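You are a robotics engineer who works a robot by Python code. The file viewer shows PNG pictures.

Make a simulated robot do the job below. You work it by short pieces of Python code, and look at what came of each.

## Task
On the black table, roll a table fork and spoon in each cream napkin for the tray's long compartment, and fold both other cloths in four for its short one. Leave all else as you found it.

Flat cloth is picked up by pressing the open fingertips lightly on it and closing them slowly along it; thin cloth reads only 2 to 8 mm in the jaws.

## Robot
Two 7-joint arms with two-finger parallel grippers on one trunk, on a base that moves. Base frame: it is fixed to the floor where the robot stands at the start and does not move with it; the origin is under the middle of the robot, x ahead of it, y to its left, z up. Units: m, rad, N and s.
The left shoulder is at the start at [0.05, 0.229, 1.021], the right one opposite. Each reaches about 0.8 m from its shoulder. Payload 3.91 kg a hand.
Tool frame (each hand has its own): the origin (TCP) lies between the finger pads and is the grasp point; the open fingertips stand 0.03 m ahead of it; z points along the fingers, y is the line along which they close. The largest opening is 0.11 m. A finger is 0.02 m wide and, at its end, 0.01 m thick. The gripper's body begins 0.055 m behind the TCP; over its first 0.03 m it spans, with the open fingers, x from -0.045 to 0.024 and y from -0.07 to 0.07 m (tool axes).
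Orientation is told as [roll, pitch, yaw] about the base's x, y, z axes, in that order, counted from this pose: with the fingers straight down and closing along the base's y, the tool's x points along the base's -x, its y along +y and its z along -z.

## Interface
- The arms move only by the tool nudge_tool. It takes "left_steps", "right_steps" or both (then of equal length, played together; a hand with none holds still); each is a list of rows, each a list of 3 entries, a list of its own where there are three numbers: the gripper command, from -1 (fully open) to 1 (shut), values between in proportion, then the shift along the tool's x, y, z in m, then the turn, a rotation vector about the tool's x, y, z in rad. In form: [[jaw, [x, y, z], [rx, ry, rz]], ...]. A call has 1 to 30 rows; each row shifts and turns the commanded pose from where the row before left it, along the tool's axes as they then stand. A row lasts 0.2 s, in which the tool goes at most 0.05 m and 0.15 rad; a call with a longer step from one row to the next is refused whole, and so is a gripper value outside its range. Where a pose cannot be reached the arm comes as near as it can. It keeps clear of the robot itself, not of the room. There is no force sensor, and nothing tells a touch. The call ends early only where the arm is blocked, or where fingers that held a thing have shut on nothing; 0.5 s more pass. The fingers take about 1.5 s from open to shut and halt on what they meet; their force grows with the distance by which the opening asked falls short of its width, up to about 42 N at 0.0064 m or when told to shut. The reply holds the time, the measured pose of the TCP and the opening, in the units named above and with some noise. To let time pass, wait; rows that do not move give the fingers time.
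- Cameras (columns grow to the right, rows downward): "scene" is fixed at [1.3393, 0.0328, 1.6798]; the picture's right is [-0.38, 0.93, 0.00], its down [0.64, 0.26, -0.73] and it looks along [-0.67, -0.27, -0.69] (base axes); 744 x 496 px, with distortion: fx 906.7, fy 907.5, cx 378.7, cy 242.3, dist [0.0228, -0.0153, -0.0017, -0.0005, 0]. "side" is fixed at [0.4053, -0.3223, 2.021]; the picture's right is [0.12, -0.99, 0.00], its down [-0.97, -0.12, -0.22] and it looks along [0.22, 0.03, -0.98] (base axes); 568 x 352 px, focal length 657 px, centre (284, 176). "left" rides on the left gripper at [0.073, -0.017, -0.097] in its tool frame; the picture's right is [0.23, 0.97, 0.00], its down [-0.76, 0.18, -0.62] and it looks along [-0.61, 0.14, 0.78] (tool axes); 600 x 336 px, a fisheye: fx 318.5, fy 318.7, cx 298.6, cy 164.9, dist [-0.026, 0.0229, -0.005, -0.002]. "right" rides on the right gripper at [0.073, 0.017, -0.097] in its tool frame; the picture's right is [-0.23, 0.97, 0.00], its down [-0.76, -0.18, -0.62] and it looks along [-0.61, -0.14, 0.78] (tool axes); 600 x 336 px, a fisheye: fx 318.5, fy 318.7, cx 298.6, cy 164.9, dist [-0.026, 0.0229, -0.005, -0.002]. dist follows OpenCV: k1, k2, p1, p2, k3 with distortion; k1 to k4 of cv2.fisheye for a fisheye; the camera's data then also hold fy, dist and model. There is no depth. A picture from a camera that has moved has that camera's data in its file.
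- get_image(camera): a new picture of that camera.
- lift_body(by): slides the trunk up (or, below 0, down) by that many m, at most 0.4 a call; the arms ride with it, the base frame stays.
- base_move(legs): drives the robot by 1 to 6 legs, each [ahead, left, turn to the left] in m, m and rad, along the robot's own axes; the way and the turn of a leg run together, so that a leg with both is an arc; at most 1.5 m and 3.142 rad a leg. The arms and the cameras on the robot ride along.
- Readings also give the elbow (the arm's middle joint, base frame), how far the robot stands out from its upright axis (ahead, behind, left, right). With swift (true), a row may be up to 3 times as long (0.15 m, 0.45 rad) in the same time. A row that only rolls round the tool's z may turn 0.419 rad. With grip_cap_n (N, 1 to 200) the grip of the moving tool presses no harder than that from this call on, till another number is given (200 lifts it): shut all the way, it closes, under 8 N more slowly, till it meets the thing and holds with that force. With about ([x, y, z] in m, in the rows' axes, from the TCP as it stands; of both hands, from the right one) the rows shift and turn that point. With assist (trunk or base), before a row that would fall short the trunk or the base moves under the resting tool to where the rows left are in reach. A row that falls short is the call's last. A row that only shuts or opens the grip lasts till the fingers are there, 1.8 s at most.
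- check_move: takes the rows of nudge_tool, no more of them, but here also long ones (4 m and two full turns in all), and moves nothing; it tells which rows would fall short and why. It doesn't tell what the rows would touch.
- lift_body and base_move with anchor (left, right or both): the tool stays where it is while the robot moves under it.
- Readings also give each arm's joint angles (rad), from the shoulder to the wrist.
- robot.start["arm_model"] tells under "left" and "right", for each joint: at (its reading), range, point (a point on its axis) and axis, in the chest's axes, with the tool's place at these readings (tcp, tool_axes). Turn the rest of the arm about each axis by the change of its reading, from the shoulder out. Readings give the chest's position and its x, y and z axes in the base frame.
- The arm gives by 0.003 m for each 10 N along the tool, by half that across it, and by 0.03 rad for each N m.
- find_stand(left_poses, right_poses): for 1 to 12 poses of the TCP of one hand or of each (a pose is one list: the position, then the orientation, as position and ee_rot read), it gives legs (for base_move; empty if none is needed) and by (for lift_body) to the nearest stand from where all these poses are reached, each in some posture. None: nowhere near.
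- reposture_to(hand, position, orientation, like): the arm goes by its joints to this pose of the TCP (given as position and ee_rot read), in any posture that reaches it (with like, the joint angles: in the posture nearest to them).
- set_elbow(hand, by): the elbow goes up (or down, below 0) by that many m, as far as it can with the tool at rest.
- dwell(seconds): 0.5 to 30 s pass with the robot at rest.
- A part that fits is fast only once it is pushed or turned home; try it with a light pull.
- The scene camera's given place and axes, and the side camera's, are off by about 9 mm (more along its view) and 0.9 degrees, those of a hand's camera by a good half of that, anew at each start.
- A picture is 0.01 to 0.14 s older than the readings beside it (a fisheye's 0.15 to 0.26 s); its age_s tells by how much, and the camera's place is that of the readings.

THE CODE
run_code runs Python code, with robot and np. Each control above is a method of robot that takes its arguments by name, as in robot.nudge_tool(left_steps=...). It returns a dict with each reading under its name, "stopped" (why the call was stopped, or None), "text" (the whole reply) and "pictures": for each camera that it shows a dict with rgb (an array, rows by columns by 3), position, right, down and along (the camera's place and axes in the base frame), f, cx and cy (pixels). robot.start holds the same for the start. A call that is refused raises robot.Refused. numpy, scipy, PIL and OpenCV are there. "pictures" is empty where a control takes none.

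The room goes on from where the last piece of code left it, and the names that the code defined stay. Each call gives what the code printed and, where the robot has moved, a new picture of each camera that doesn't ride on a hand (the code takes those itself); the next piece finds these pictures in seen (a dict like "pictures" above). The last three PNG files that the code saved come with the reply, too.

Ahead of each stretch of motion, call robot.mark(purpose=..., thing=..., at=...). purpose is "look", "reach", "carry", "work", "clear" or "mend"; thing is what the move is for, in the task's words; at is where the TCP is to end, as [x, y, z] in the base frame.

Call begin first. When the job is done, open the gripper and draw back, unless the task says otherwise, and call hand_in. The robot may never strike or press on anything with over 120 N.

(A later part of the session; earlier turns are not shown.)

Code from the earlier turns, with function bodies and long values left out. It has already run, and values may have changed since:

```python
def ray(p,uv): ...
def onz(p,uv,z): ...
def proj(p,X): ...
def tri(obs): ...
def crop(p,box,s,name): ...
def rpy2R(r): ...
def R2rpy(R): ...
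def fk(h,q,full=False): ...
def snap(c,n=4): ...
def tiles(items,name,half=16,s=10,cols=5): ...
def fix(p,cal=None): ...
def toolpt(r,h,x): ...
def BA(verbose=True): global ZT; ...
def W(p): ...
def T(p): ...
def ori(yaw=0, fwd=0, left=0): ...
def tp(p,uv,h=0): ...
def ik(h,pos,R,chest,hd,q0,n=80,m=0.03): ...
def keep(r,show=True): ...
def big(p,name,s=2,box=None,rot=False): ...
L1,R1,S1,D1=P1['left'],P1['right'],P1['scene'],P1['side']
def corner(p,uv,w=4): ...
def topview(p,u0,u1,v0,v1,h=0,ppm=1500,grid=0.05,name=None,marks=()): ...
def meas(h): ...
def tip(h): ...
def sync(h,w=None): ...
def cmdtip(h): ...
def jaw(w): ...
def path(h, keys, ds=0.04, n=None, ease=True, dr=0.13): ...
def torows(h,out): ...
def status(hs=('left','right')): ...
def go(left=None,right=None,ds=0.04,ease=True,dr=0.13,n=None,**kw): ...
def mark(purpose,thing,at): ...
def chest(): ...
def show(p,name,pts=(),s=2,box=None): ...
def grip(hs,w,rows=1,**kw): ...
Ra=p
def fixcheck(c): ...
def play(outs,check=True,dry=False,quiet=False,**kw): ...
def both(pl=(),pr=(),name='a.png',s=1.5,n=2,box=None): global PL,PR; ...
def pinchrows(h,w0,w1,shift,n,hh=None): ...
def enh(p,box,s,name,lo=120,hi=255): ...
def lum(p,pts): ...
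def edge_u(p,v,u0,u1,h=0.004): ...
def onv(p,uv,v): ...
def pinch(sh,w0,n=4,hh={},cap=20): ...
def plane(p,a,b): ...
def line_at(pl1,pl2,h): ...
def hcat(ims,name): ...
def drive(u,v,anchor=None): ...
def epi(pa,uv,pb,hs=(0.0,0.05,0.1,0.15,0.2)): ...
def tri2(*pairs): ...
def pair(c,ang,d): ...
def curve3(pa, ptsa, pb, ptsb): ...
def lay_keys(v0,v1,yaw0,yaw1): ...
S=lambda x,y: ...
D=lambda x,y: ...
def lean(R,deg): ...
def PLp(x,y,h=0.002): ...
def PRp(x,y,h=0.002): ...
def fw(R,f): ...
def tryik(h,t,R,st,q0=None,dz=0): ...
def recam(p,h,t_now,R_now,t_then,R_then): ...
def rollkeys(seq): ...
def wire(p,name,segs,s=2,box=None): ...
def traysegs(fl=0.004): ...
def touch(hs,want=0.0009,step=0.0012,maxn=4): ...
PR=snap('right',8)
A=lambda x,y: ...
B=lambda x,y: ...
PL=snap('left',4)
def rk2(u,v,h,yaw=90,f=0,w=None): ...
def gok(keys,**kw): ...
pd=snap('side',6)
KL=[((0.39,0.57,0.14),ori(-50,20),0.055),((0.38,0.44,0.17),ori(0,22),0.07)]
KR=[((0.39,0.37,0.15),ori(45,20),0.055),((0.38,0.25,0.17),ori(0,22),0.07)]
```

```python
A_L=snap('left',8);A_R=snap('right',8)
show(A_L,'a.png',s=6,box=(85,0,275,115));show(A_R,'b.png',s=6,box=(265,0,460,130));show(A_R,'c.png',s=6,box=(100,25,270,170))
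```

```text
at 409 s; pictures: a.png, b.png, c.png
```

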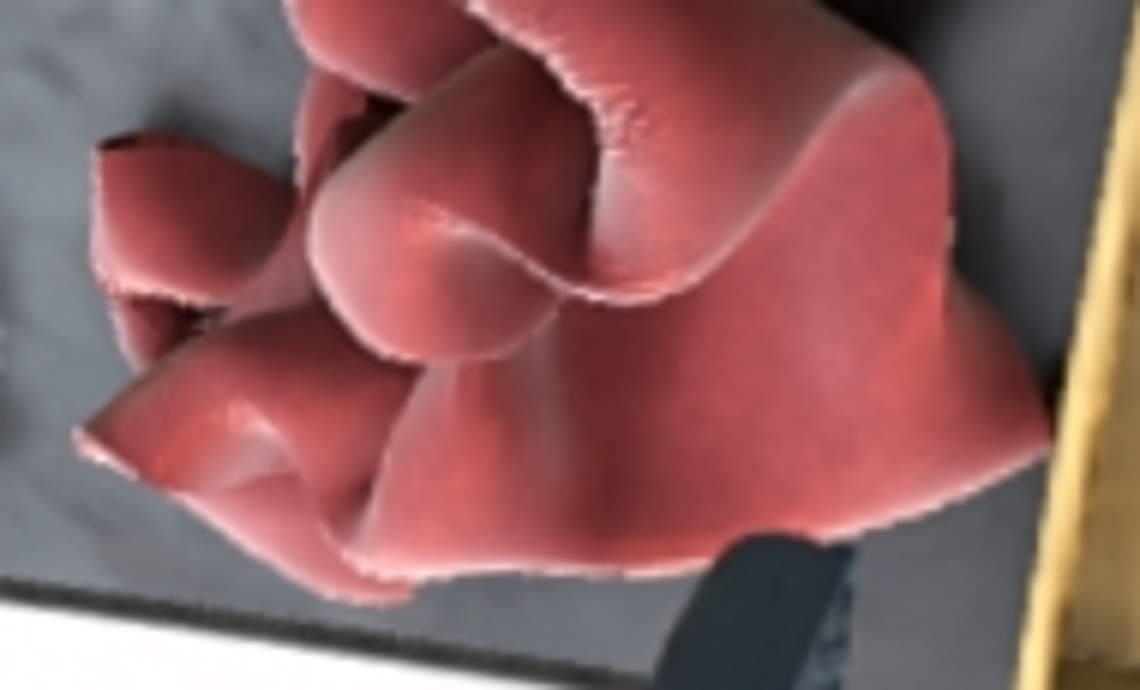

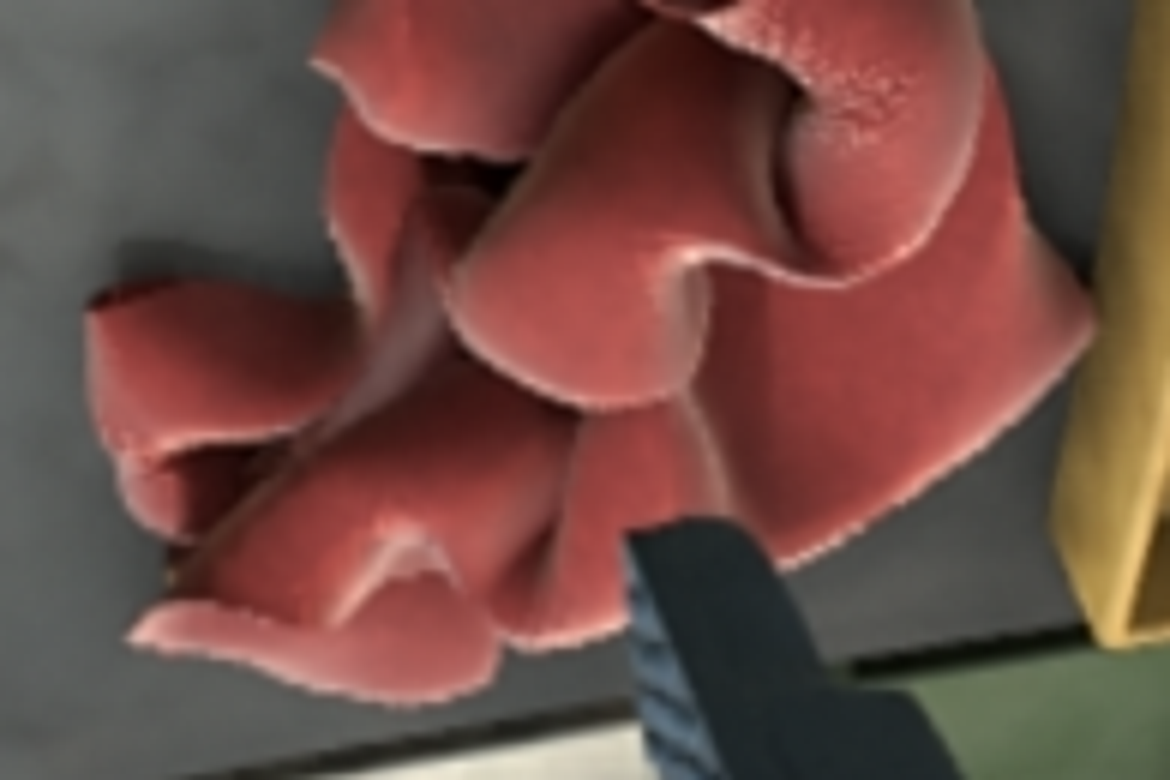

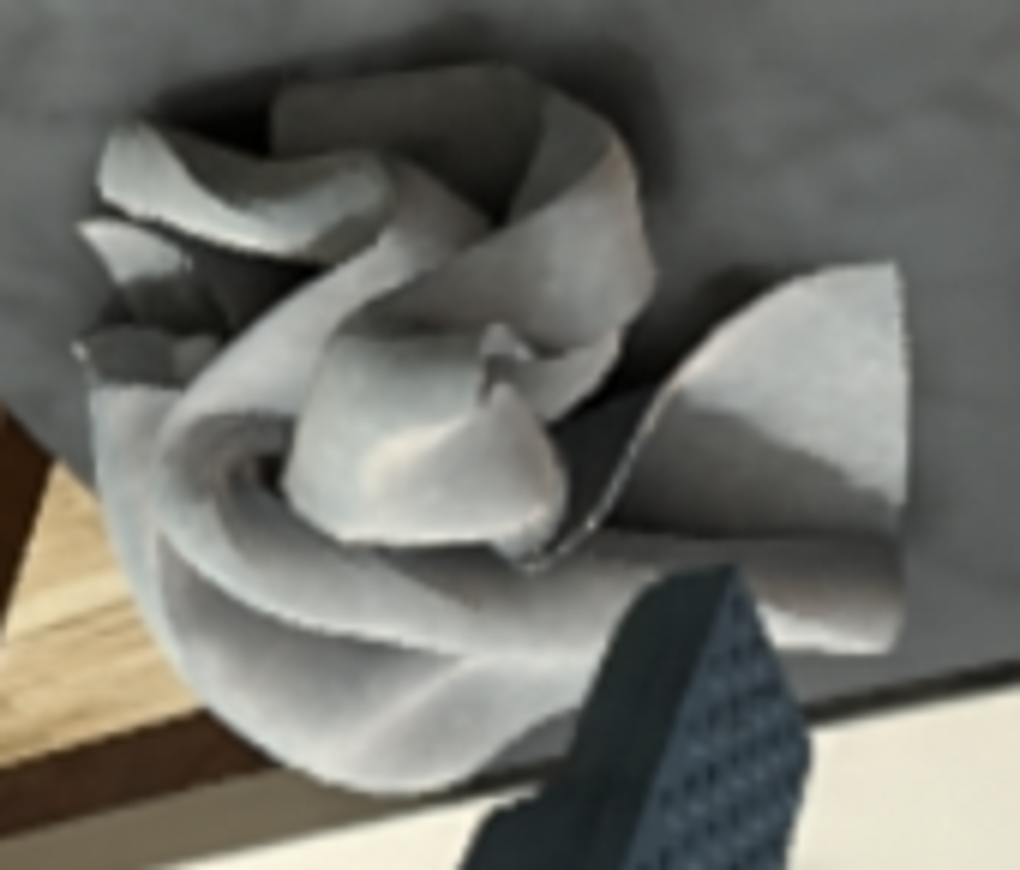

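```python
B3=tri2((A_L,(85+1050/6,440/6)),(A_R,(265+1097/6,320/6)));print('B',B3)
print('C',tri2((A_L,(85+75/6,437/6)),(A_R,(265+125/6,640/6))))
print('D',tri2((A_L,(85+97/6,150/6)),(A_R,(265+88/6,308/6))))
print('B on table',tp(A_L,(85+1050/6,440/6),0.003),tp(A_R,(265+1097/6,320/6),0.003))
print('grey corner',tp(A_R,(100+897/6,25+262/6),0.003),tri2((A_L,(125/1.5,47/1.5)),(A_R,(100+897/6,25+262/6))))
go(right=[((0.35,0.29,0.10),ori(0,10),0.05),((0.338,0.305,0.055),ori(0,5),0.04)],ds=0.045)
PR=snap('right',4);show(PR,'a.png',s=2.2)
```

```text
B (array([0.5153, 0.413 , 0.0048]), [0.0, 0.0])
C (array([0.5313, 0.2153, 0.0282]), [0.0017, 0.0017])
D (array([0.4715, 0.2254, 0.0061]), [0.0007, 0.0007])
B on table [[0.5171 0.4129 0.003 ]] [[0.517 0.414 0.003]]
grey corner [[0.4872 0.1871 0.003 ]] (array([ 0.4955,  0.184 , -0.0071]), [0.0004, 0.0004])
t 410.9 rows 4
right tip [0.3377 0.3056 0.0548] meas-cmd mm [-0.3  0.6 -0.2] rot [-0.002  0.    -0.003] w 0.0488 q [1.466, 0.34, -1.644, 1.443, 1.407, -1.414, 1.124]
at 411 s; pictures: scene, side, a.png
```

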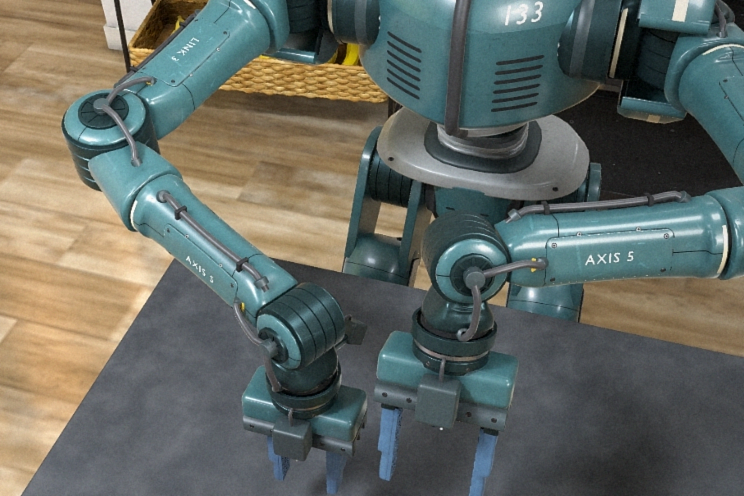

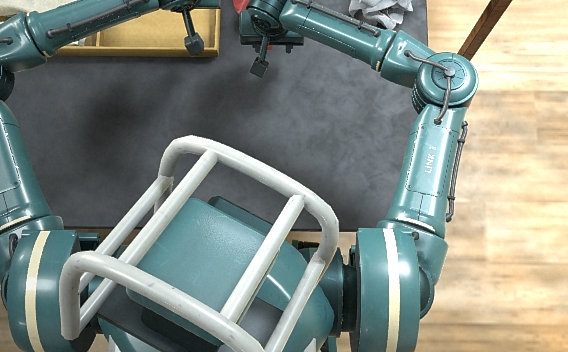

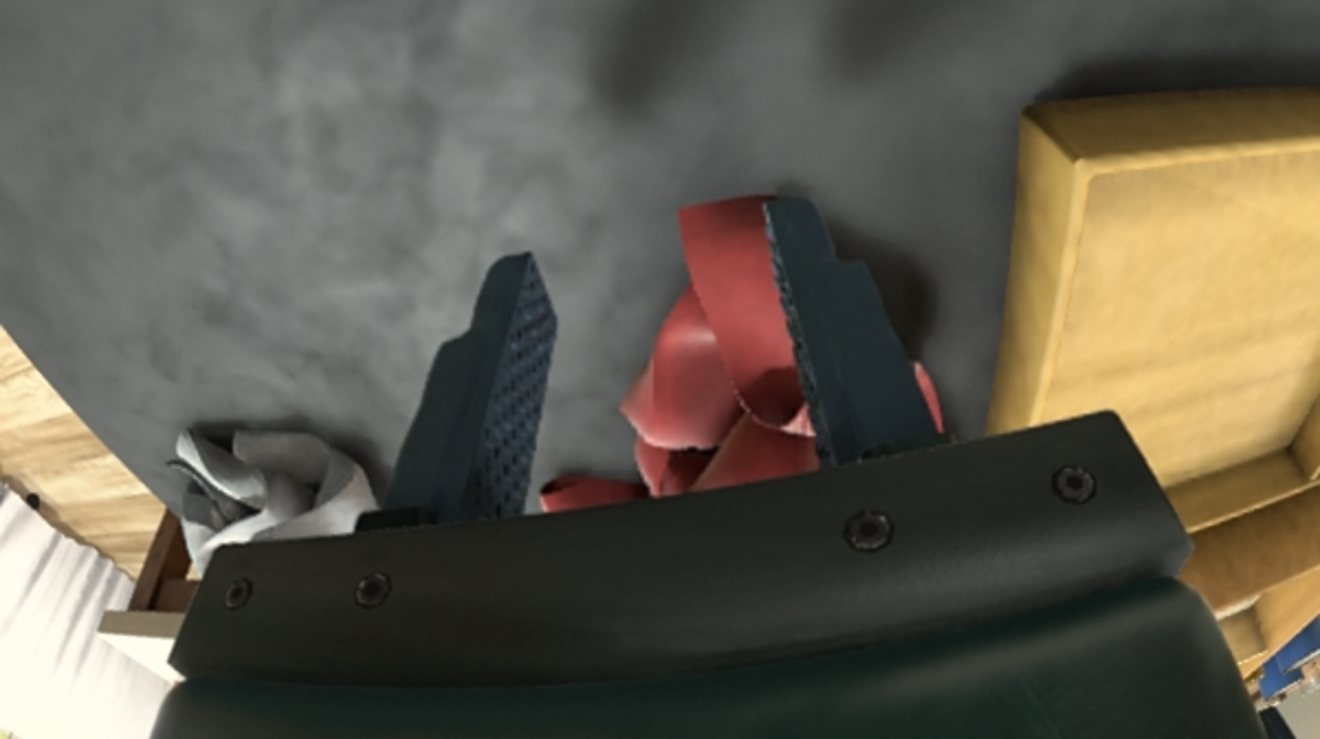

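```python
A_R2=PR
s=2.2
print('A',tri2((PR,(678/s,208/s)),(Ra,(1115/2.4,197/2.4))))
for h in (0.002,0.008,0.015): print(h,tp(PR,(678/s,208/s),h),tp(Ra,(1115/2.4,197/2.4),h),tp(pd,(210+315/5,247/5),h))
print('cross',tri2((PR,(690/s,283/s)),(Ra,(1132/2.4,262/2.4))))
print('tip',tri2((PR,(620/s,408/s)),(Ra,(1022/2.4,437/2.4))))
print('tray corner bottom',tp(PR,(1025/s,112/s),0),'top',tp(PR,(1077/s,162/s),0.036), tp(PR,(985/s,430/s),0))
print('hem');curve3(PR,[(x/s,y/s) for x,y in [(685,250),(700,305),(720,355),(745,408),(785,427)]],Ra,[(x/2.4,y/2.4) for x,y in [(1115,197),(1132,265),(1155,330),(1180,395),(1205,420),(1235,427),(1260,418),(1275,385),(1283,345)]])
show(PR,'a.png',s=7,box=(270,70,440,230))
```

```text
A (array([0.3568, 0.3085, 0.002 ]), [0.0006, 0.0006])
0.002 [[0.3561 0.3085 0.002 ]] [[0.3575 0.3086 0.002 ]] [[0.3564 0.3065 0.002 ]]
0.008 [[0.3525 0.309  0.008 ]] [[0.354  0.3058 0.008 ]] [[0.3539 0.3064 0.008 ]]
0.015 [[0.3483 0.3097 0.015 ]] [[0.35   0.3026 0.015 ]] [[0.3508 0.3062 0.015 ]]
cross (array([0.3718, 0.3077, 0.0153]), [0.0016, 0.0016])
tip (array([0.424 , 0.2731, 0.0125]), [0.0007, 0.0007])
tray corner bottom [[0.3436 0.4164 0.    ]] top [[0.3406 0.414  0.036 ]] [[0.4893 0.4147 0.    ]]
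hem
[0.3663 0.3081 0.0092] 0.0
[0.3797 0.3093 0.0186] 0.0
[0.393  0.3122 0.0269] 0.0
[0.404  0.3168 0.0392] 0.0
[0.4093 0.3274 0.0445] 0.0
at 411 s; pictures: a.png
```

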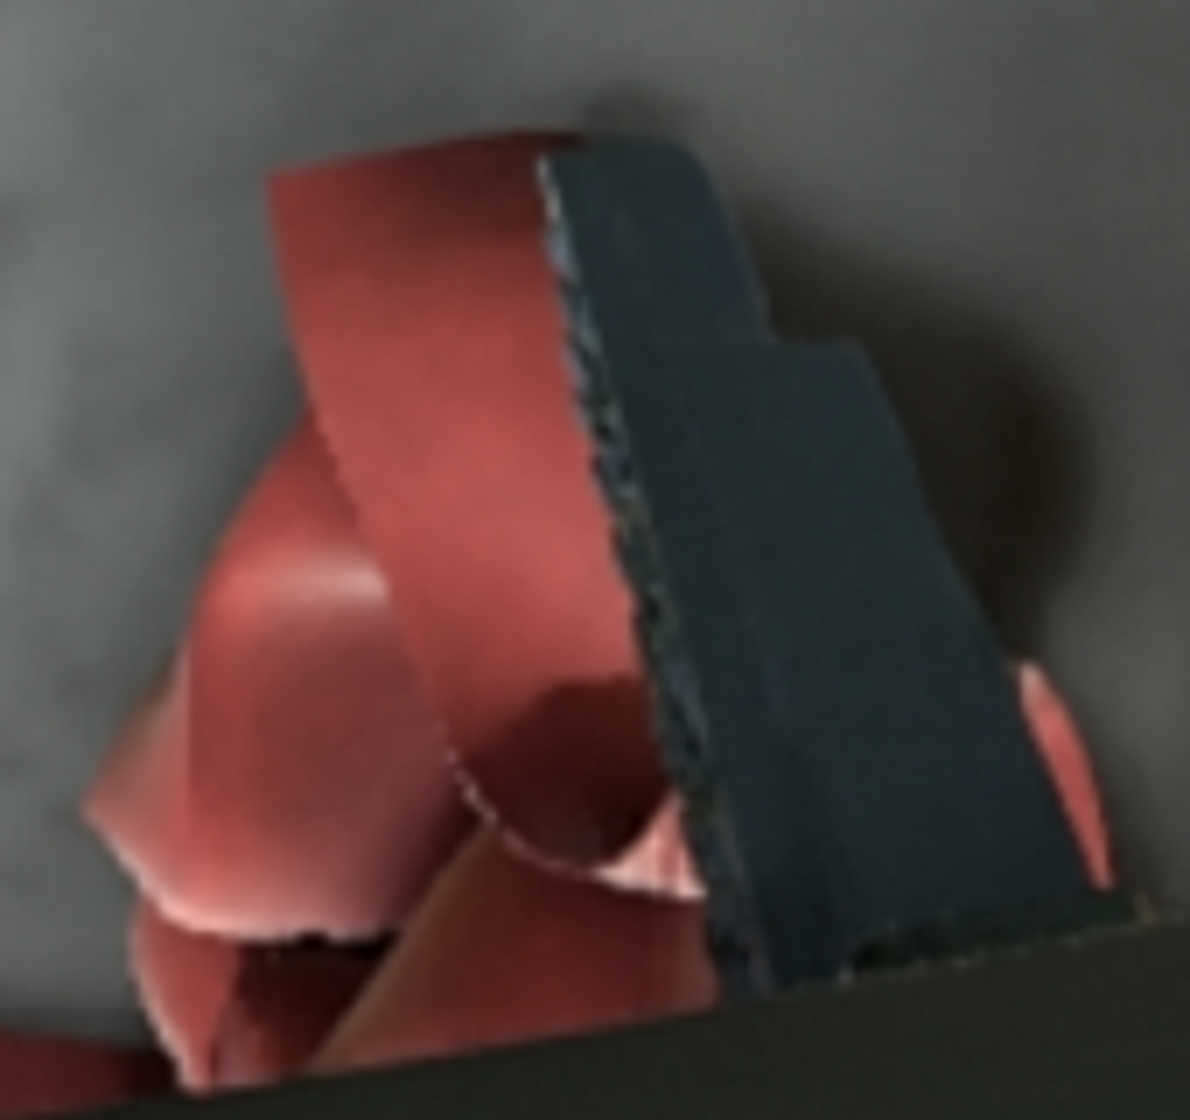

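```python
go(right=[((0.354,0.316,0.025),ori(0,0),0.024),((0.359,0.318,0.0045),ori(0,0),0.023)],ds=0.02)
PR=snap('right',2);show(PR,'a.png',s=2.2)
```

```text
t 412.4 rows 4
right tip [0.3585 0.3196 0.0057] meas-cmd mm [-0.5  1.6  1.2] rot [ 0.003 -0.003 -0.001] w 0.0264 q [1.372, 0.206, -1.642, 1.147, 1.436, -1.386, 0.96]
at 413 s; pictures: scene, side, a.png
```

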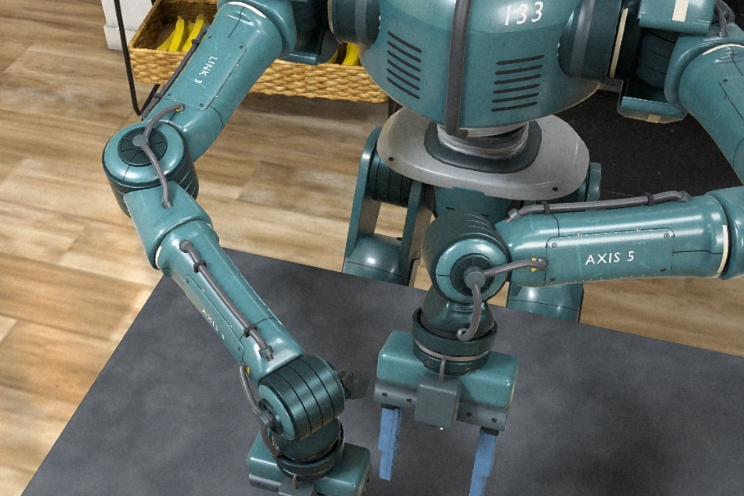

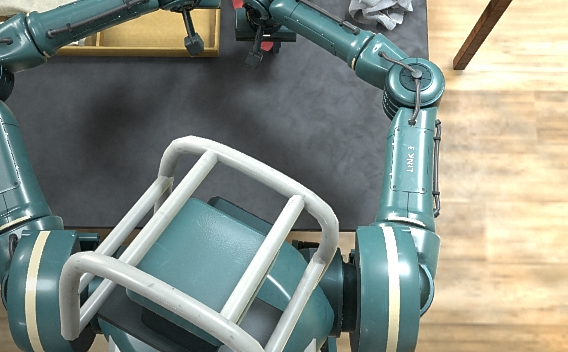

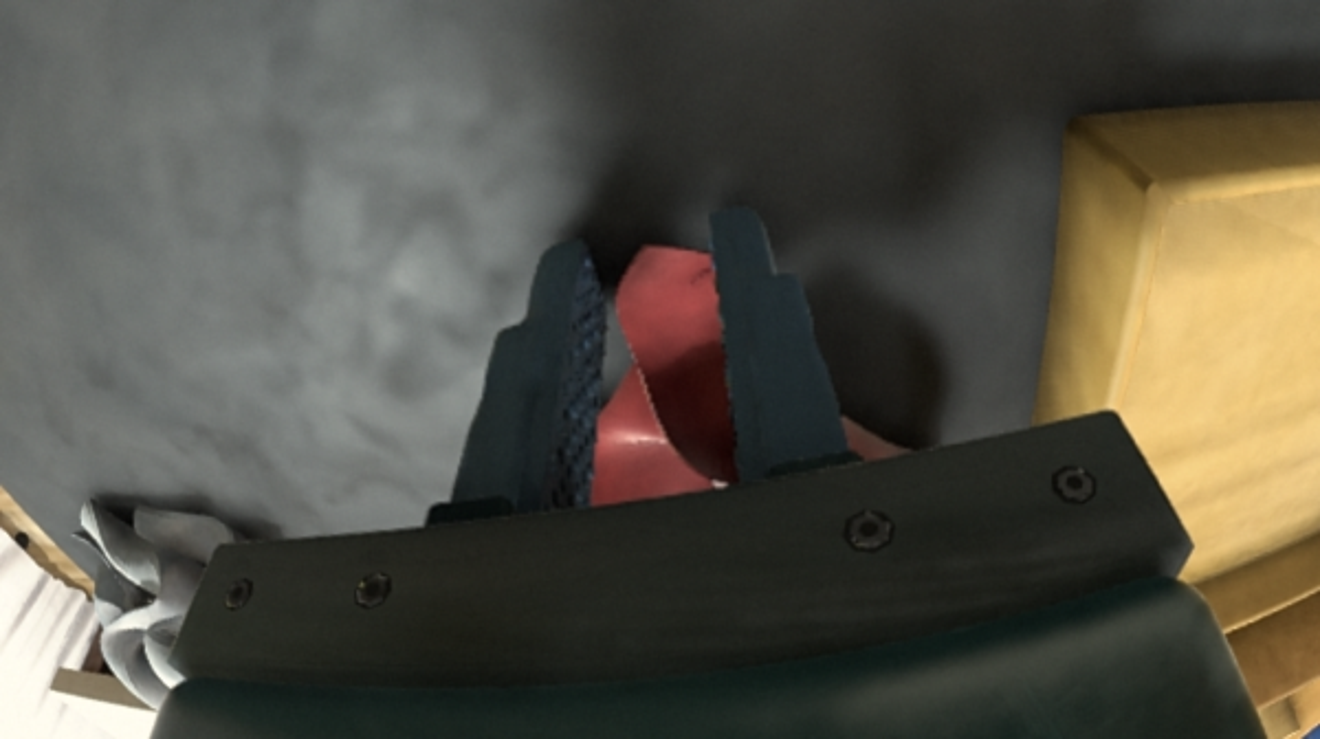

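```python
pinch({'right':(0.004,0.001,0)},0.023,n=4)
PR=snap('right',2);show(PR,'a.png',s=2.2)
```

```text
t 414.1 rows 5
right tip [0.3632 0.3195 0.0057] meas-cmd mm [0.2 0.5 1.2] rot [ 0.003 -0.004 -0.   ] w 0.0017 q [1.372, 0.194, -1.639, 1.119, 1.438, -1.388, 0.941]
at 414 s; pictures: scene, side, a.png
```

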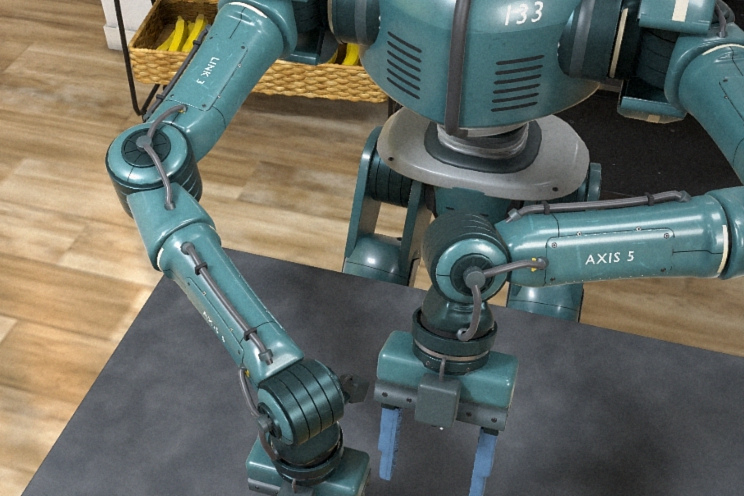

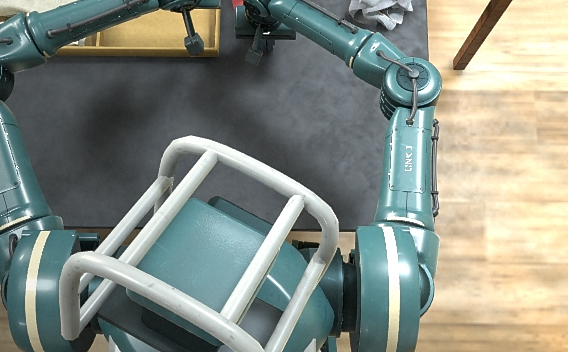

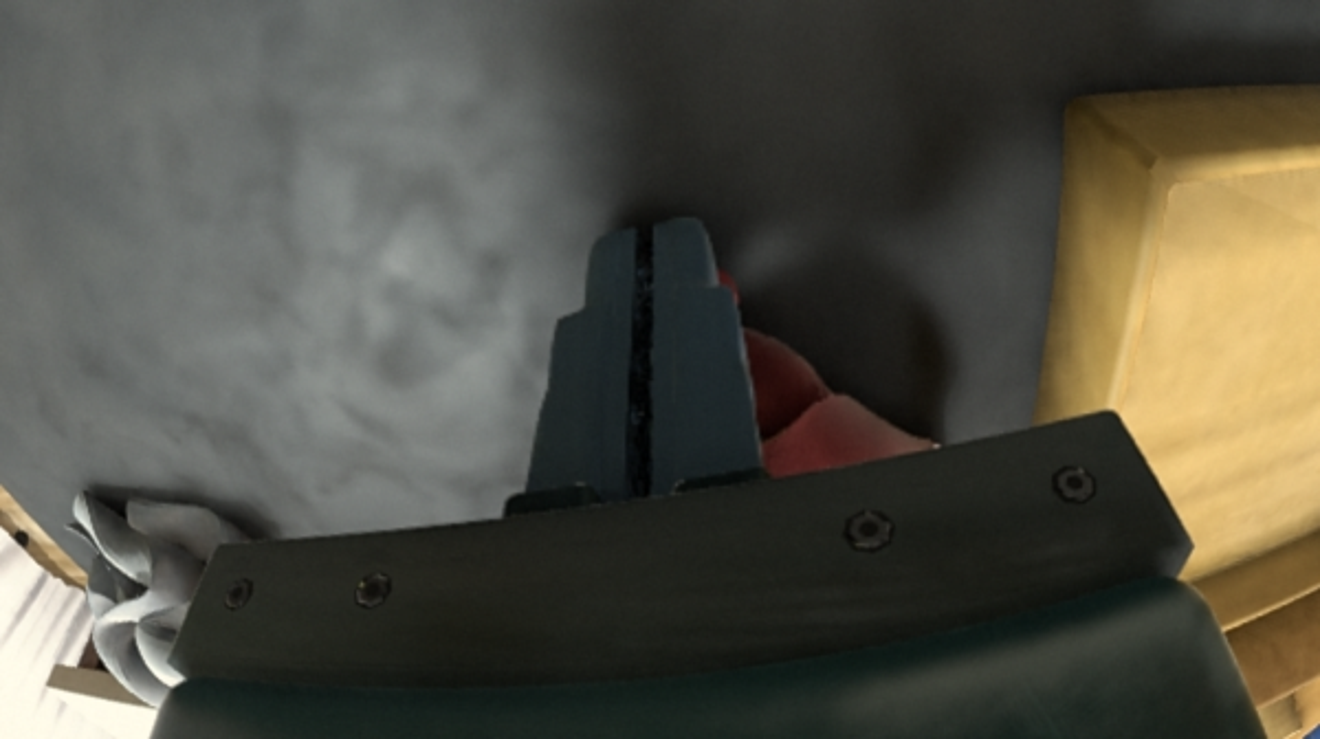

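```python
mark('work','red cloth',(0.22,0.21,0.09))
go(right=[((0.35,0.31,0.04),None,None),((0.29,0.26,0.08),None,None),((0.22,0.21,0.09),None,None)],ds=0.035)
both(name='a.png',n=3)
pd=snap('side',3);show(pd,'b.png',s=4,box=(180,0,440,150))
```

```text
t 416.0 rows 8
right tip [0.2201 0.2106 0.0905] meas-cmd mm [0.1 0.6 0.5] rot [ 0.004 -0.    -0.   ] w 0.0017 q [1.518, 0.77, -1.621, 2.019, 1.501, -1.506, 1.251]
at 416 s; pictures: scene, side, a.png, b.png
```

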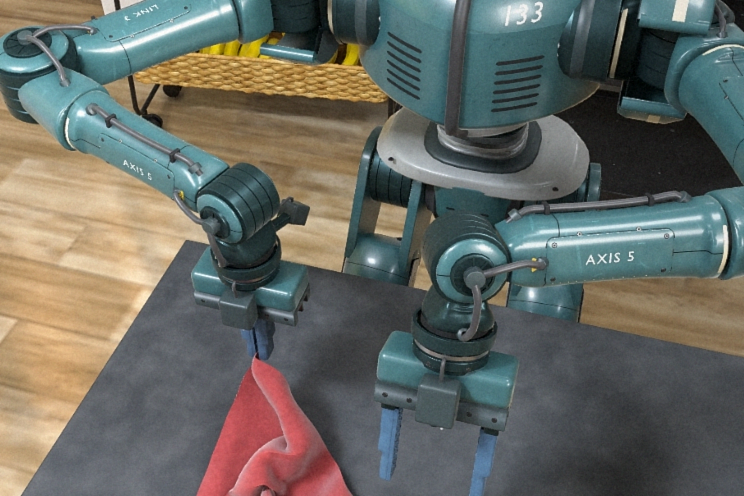

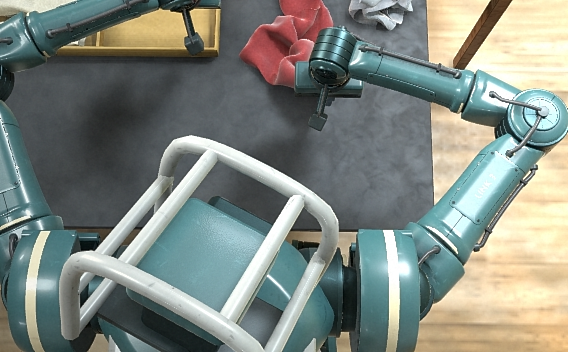

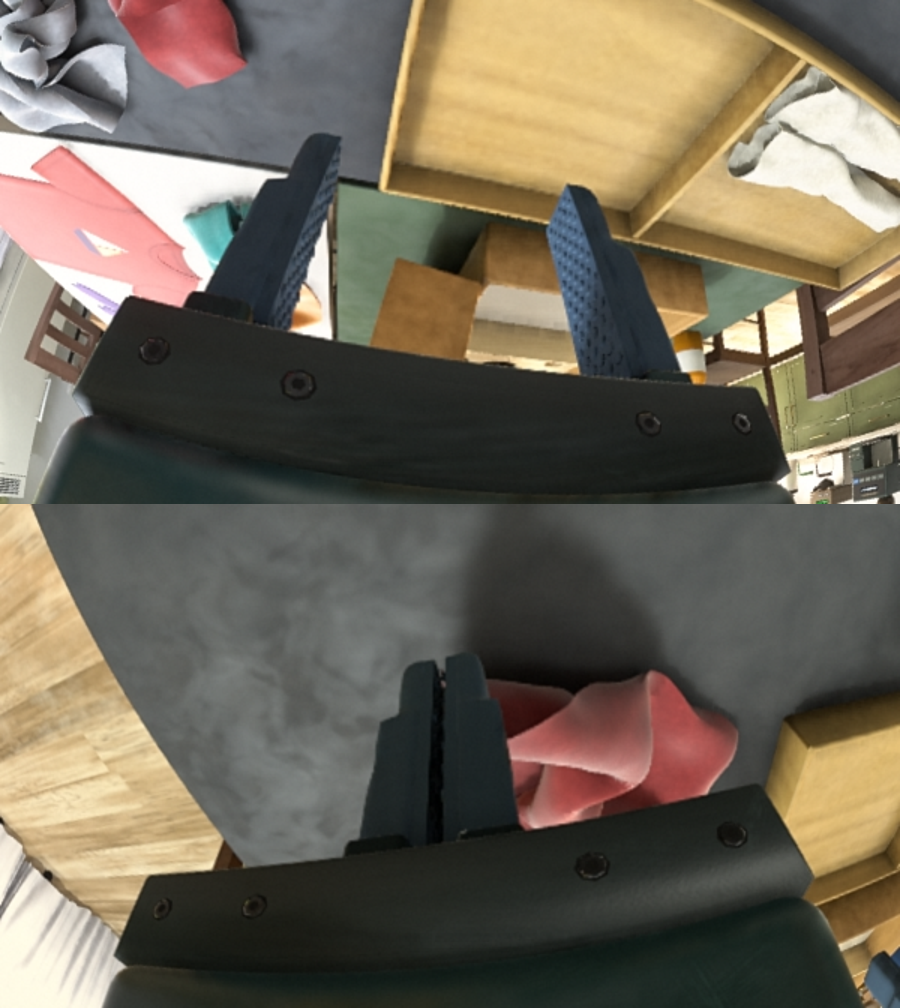

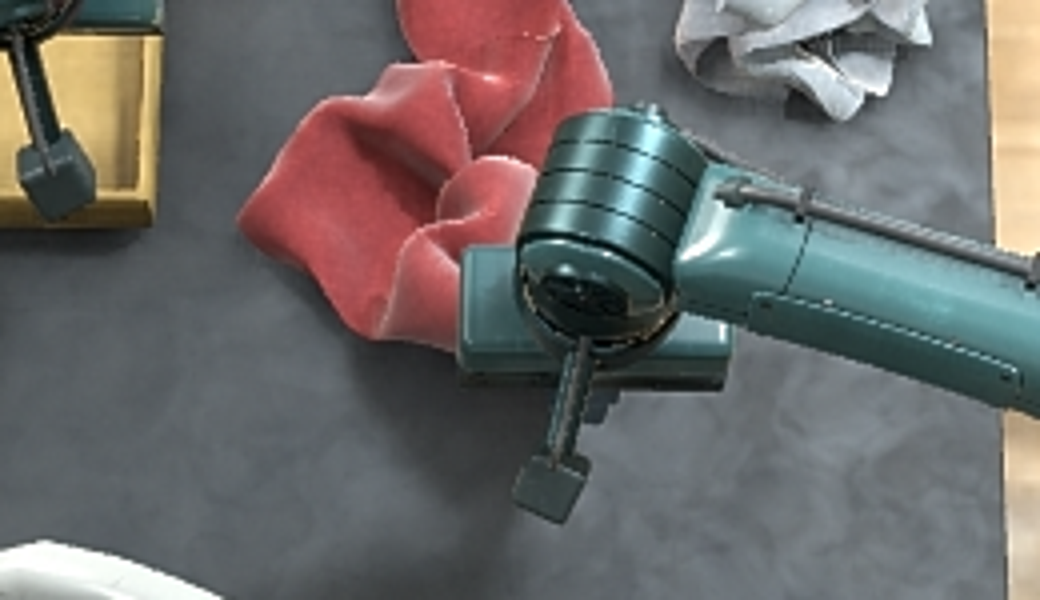

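```python
ps=snap('scene',6);show(ps,'a.png',s=6,box=(180,335,380,496))
PR=snap('right',6);show(PR,'b.png',s=6,box=(280,85,510,230))
pd=snap('side',8);show(pd,'c.png',s=9,box=(230,0,345,100))
```

```text
at 416 s; pictures: a.png, b.png, c.png
```

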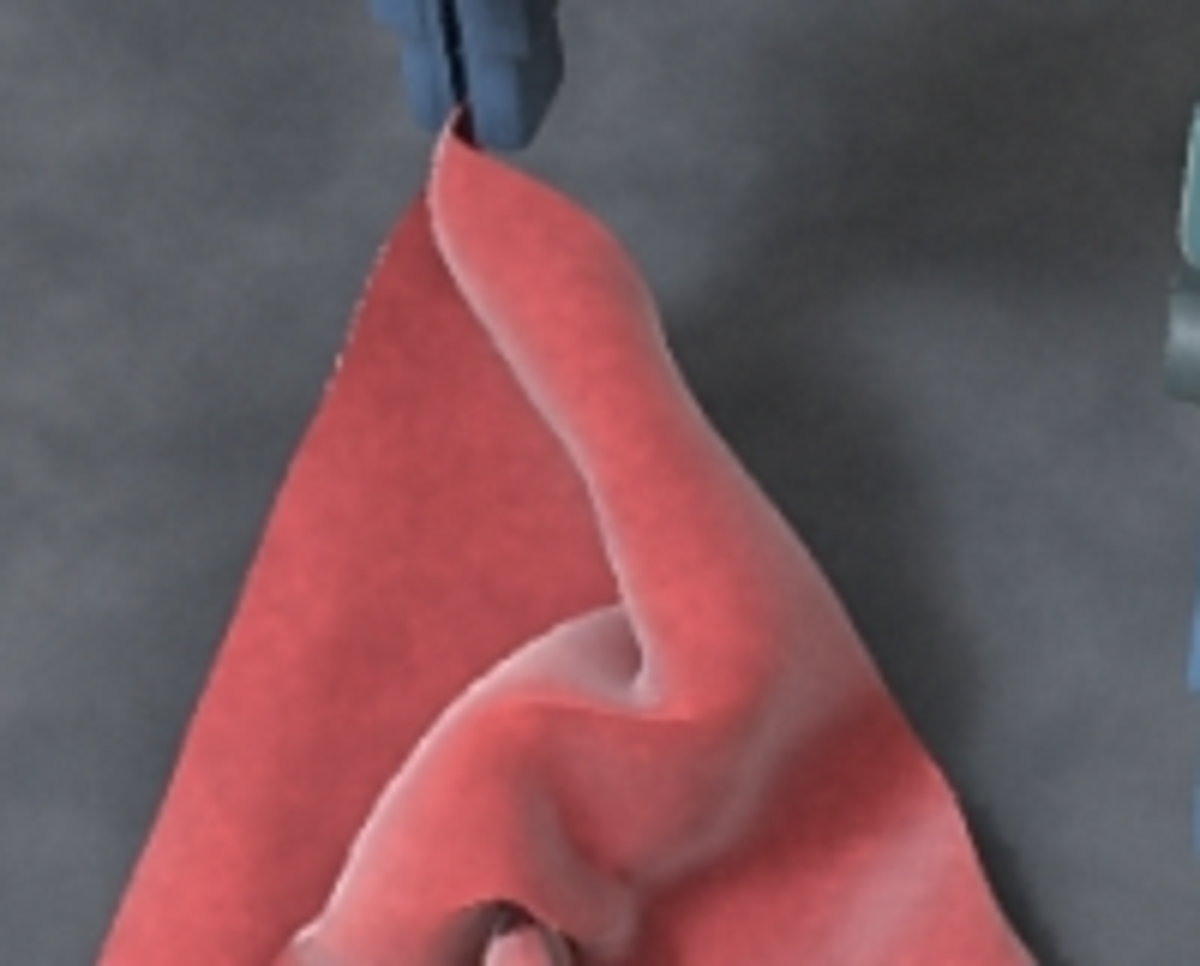

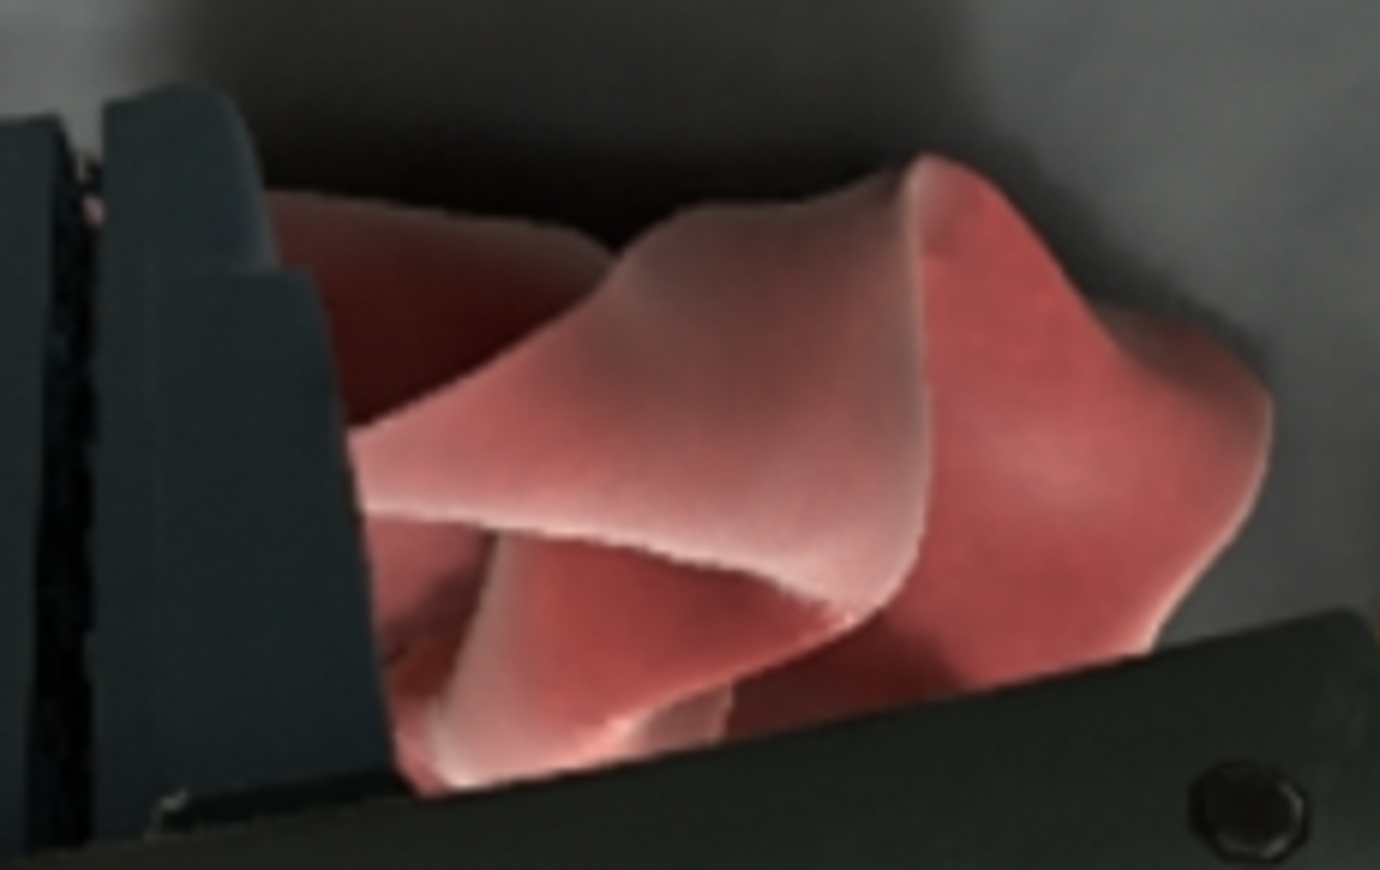

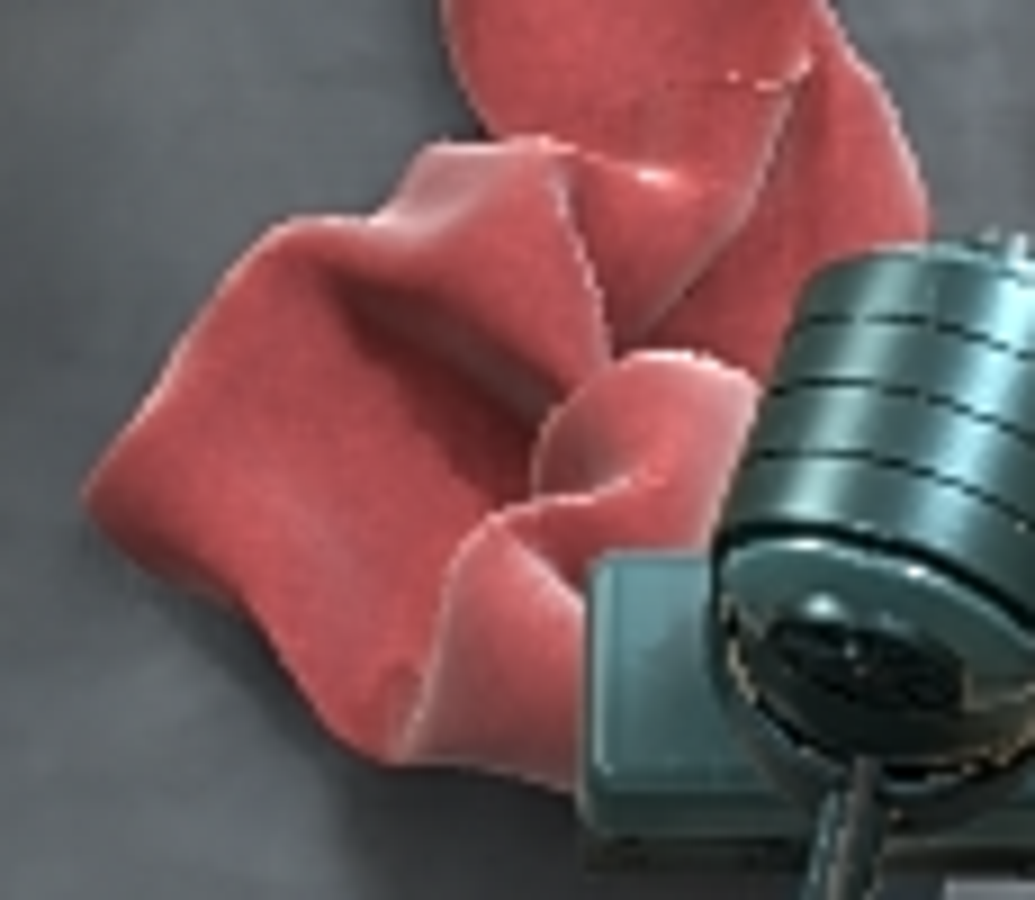

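```python
KR=[((0.24,0.23,0.20),ori(0,8),None),((0.26,0.25,0.33),ori(0,20),None),((0.25,0.25,0.44),ori(0,35),None)]
KL=[((0.32,0.50,0.19),ori(-45,10,-20),0.06),((0.24,0.51,0.20),ori(-90,0,-45),0.05)]
c=go(left=KL,right=KR,dry=True,ds=0.04,dr=0.145)
if fixcheck(c):
    go(left=KL,right=KR,ds=0.04,dr=0.145)
    both(name='a.png',n=3)
    ps=snap('scene',4);show(ps,'b.png',s=2.4,box=(80,0,480,496))
```

```text
13 every row is in reach
t 419.3 rows 13
left tip [0.2394 0.5107 0.2006] meas-cmd mm [-0.6  0.7  0.6] rot [-0.002  0.    -0.002] w 0.0498 q [1.34, 1.141, -1.258, 1.951, 2.096, -1.148, -0.867]
right tip [0.2499 0.251  0.44  ] meas-cmd mm [-0.1  1.  -0. ] rot [-0.002 -0.001  0.   ] w 0.0017 q [2.222, 0.599, -1.358, 1.885, 1.674, -1.784, 1.299]
at 425 s; pictures: scene, side, a.png, b.png
```

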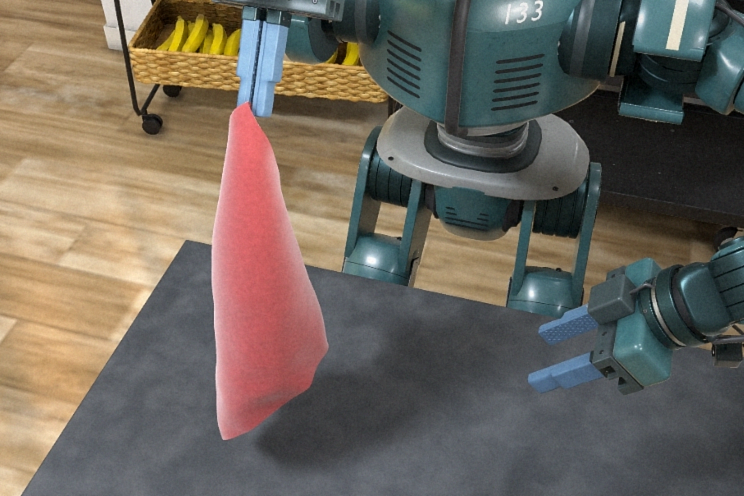

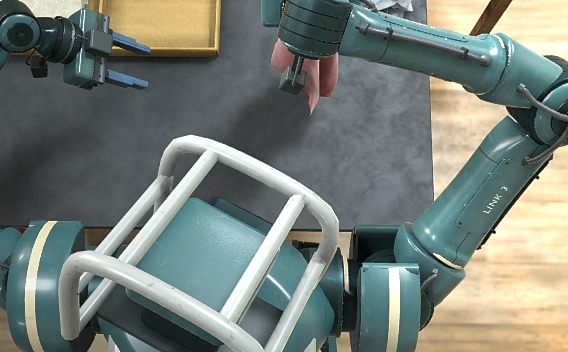

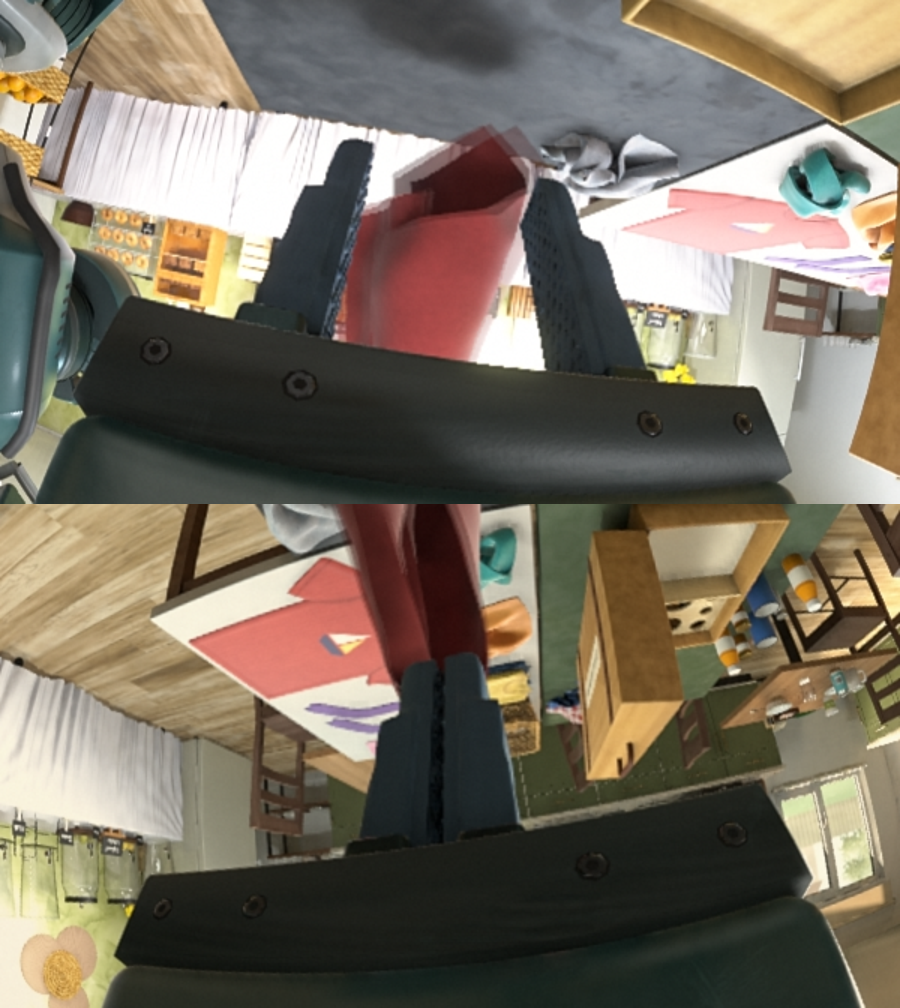

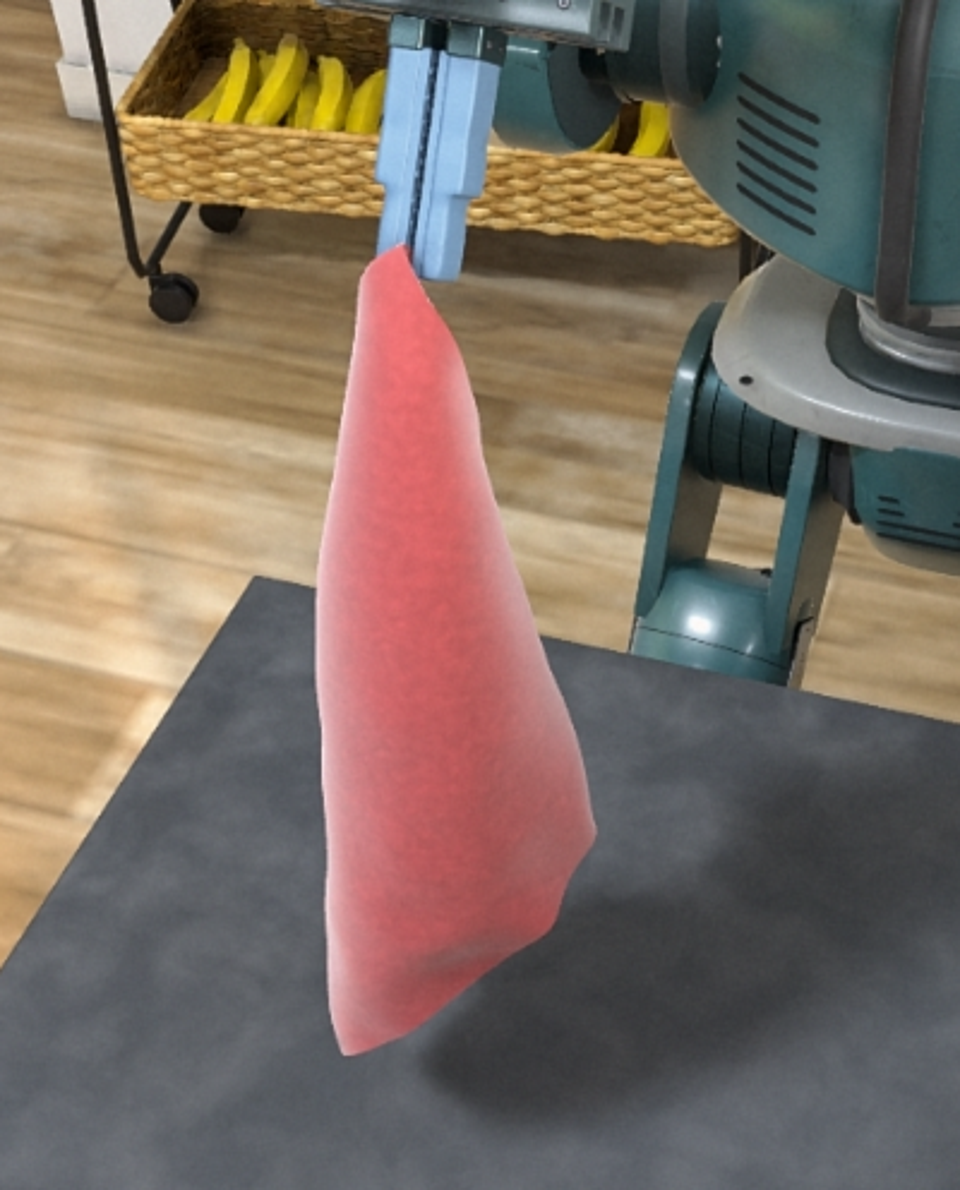

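```python
PL=snap('left',1);pd=snap('side',1);ps=snap('scene',1);PR=snap('right',1)
show(PL,'a.png',s=6,box=(200,60,400,250));show(pd,'b.png',s=8,box=(255,10,365,135));show(PR,'c.png',s=6,box=(200,0,360,150))
print(PL['rs'][0]['text'][:200])
```

```text
taken
at 425 s; pictures: a.png, b.png, c.png
```

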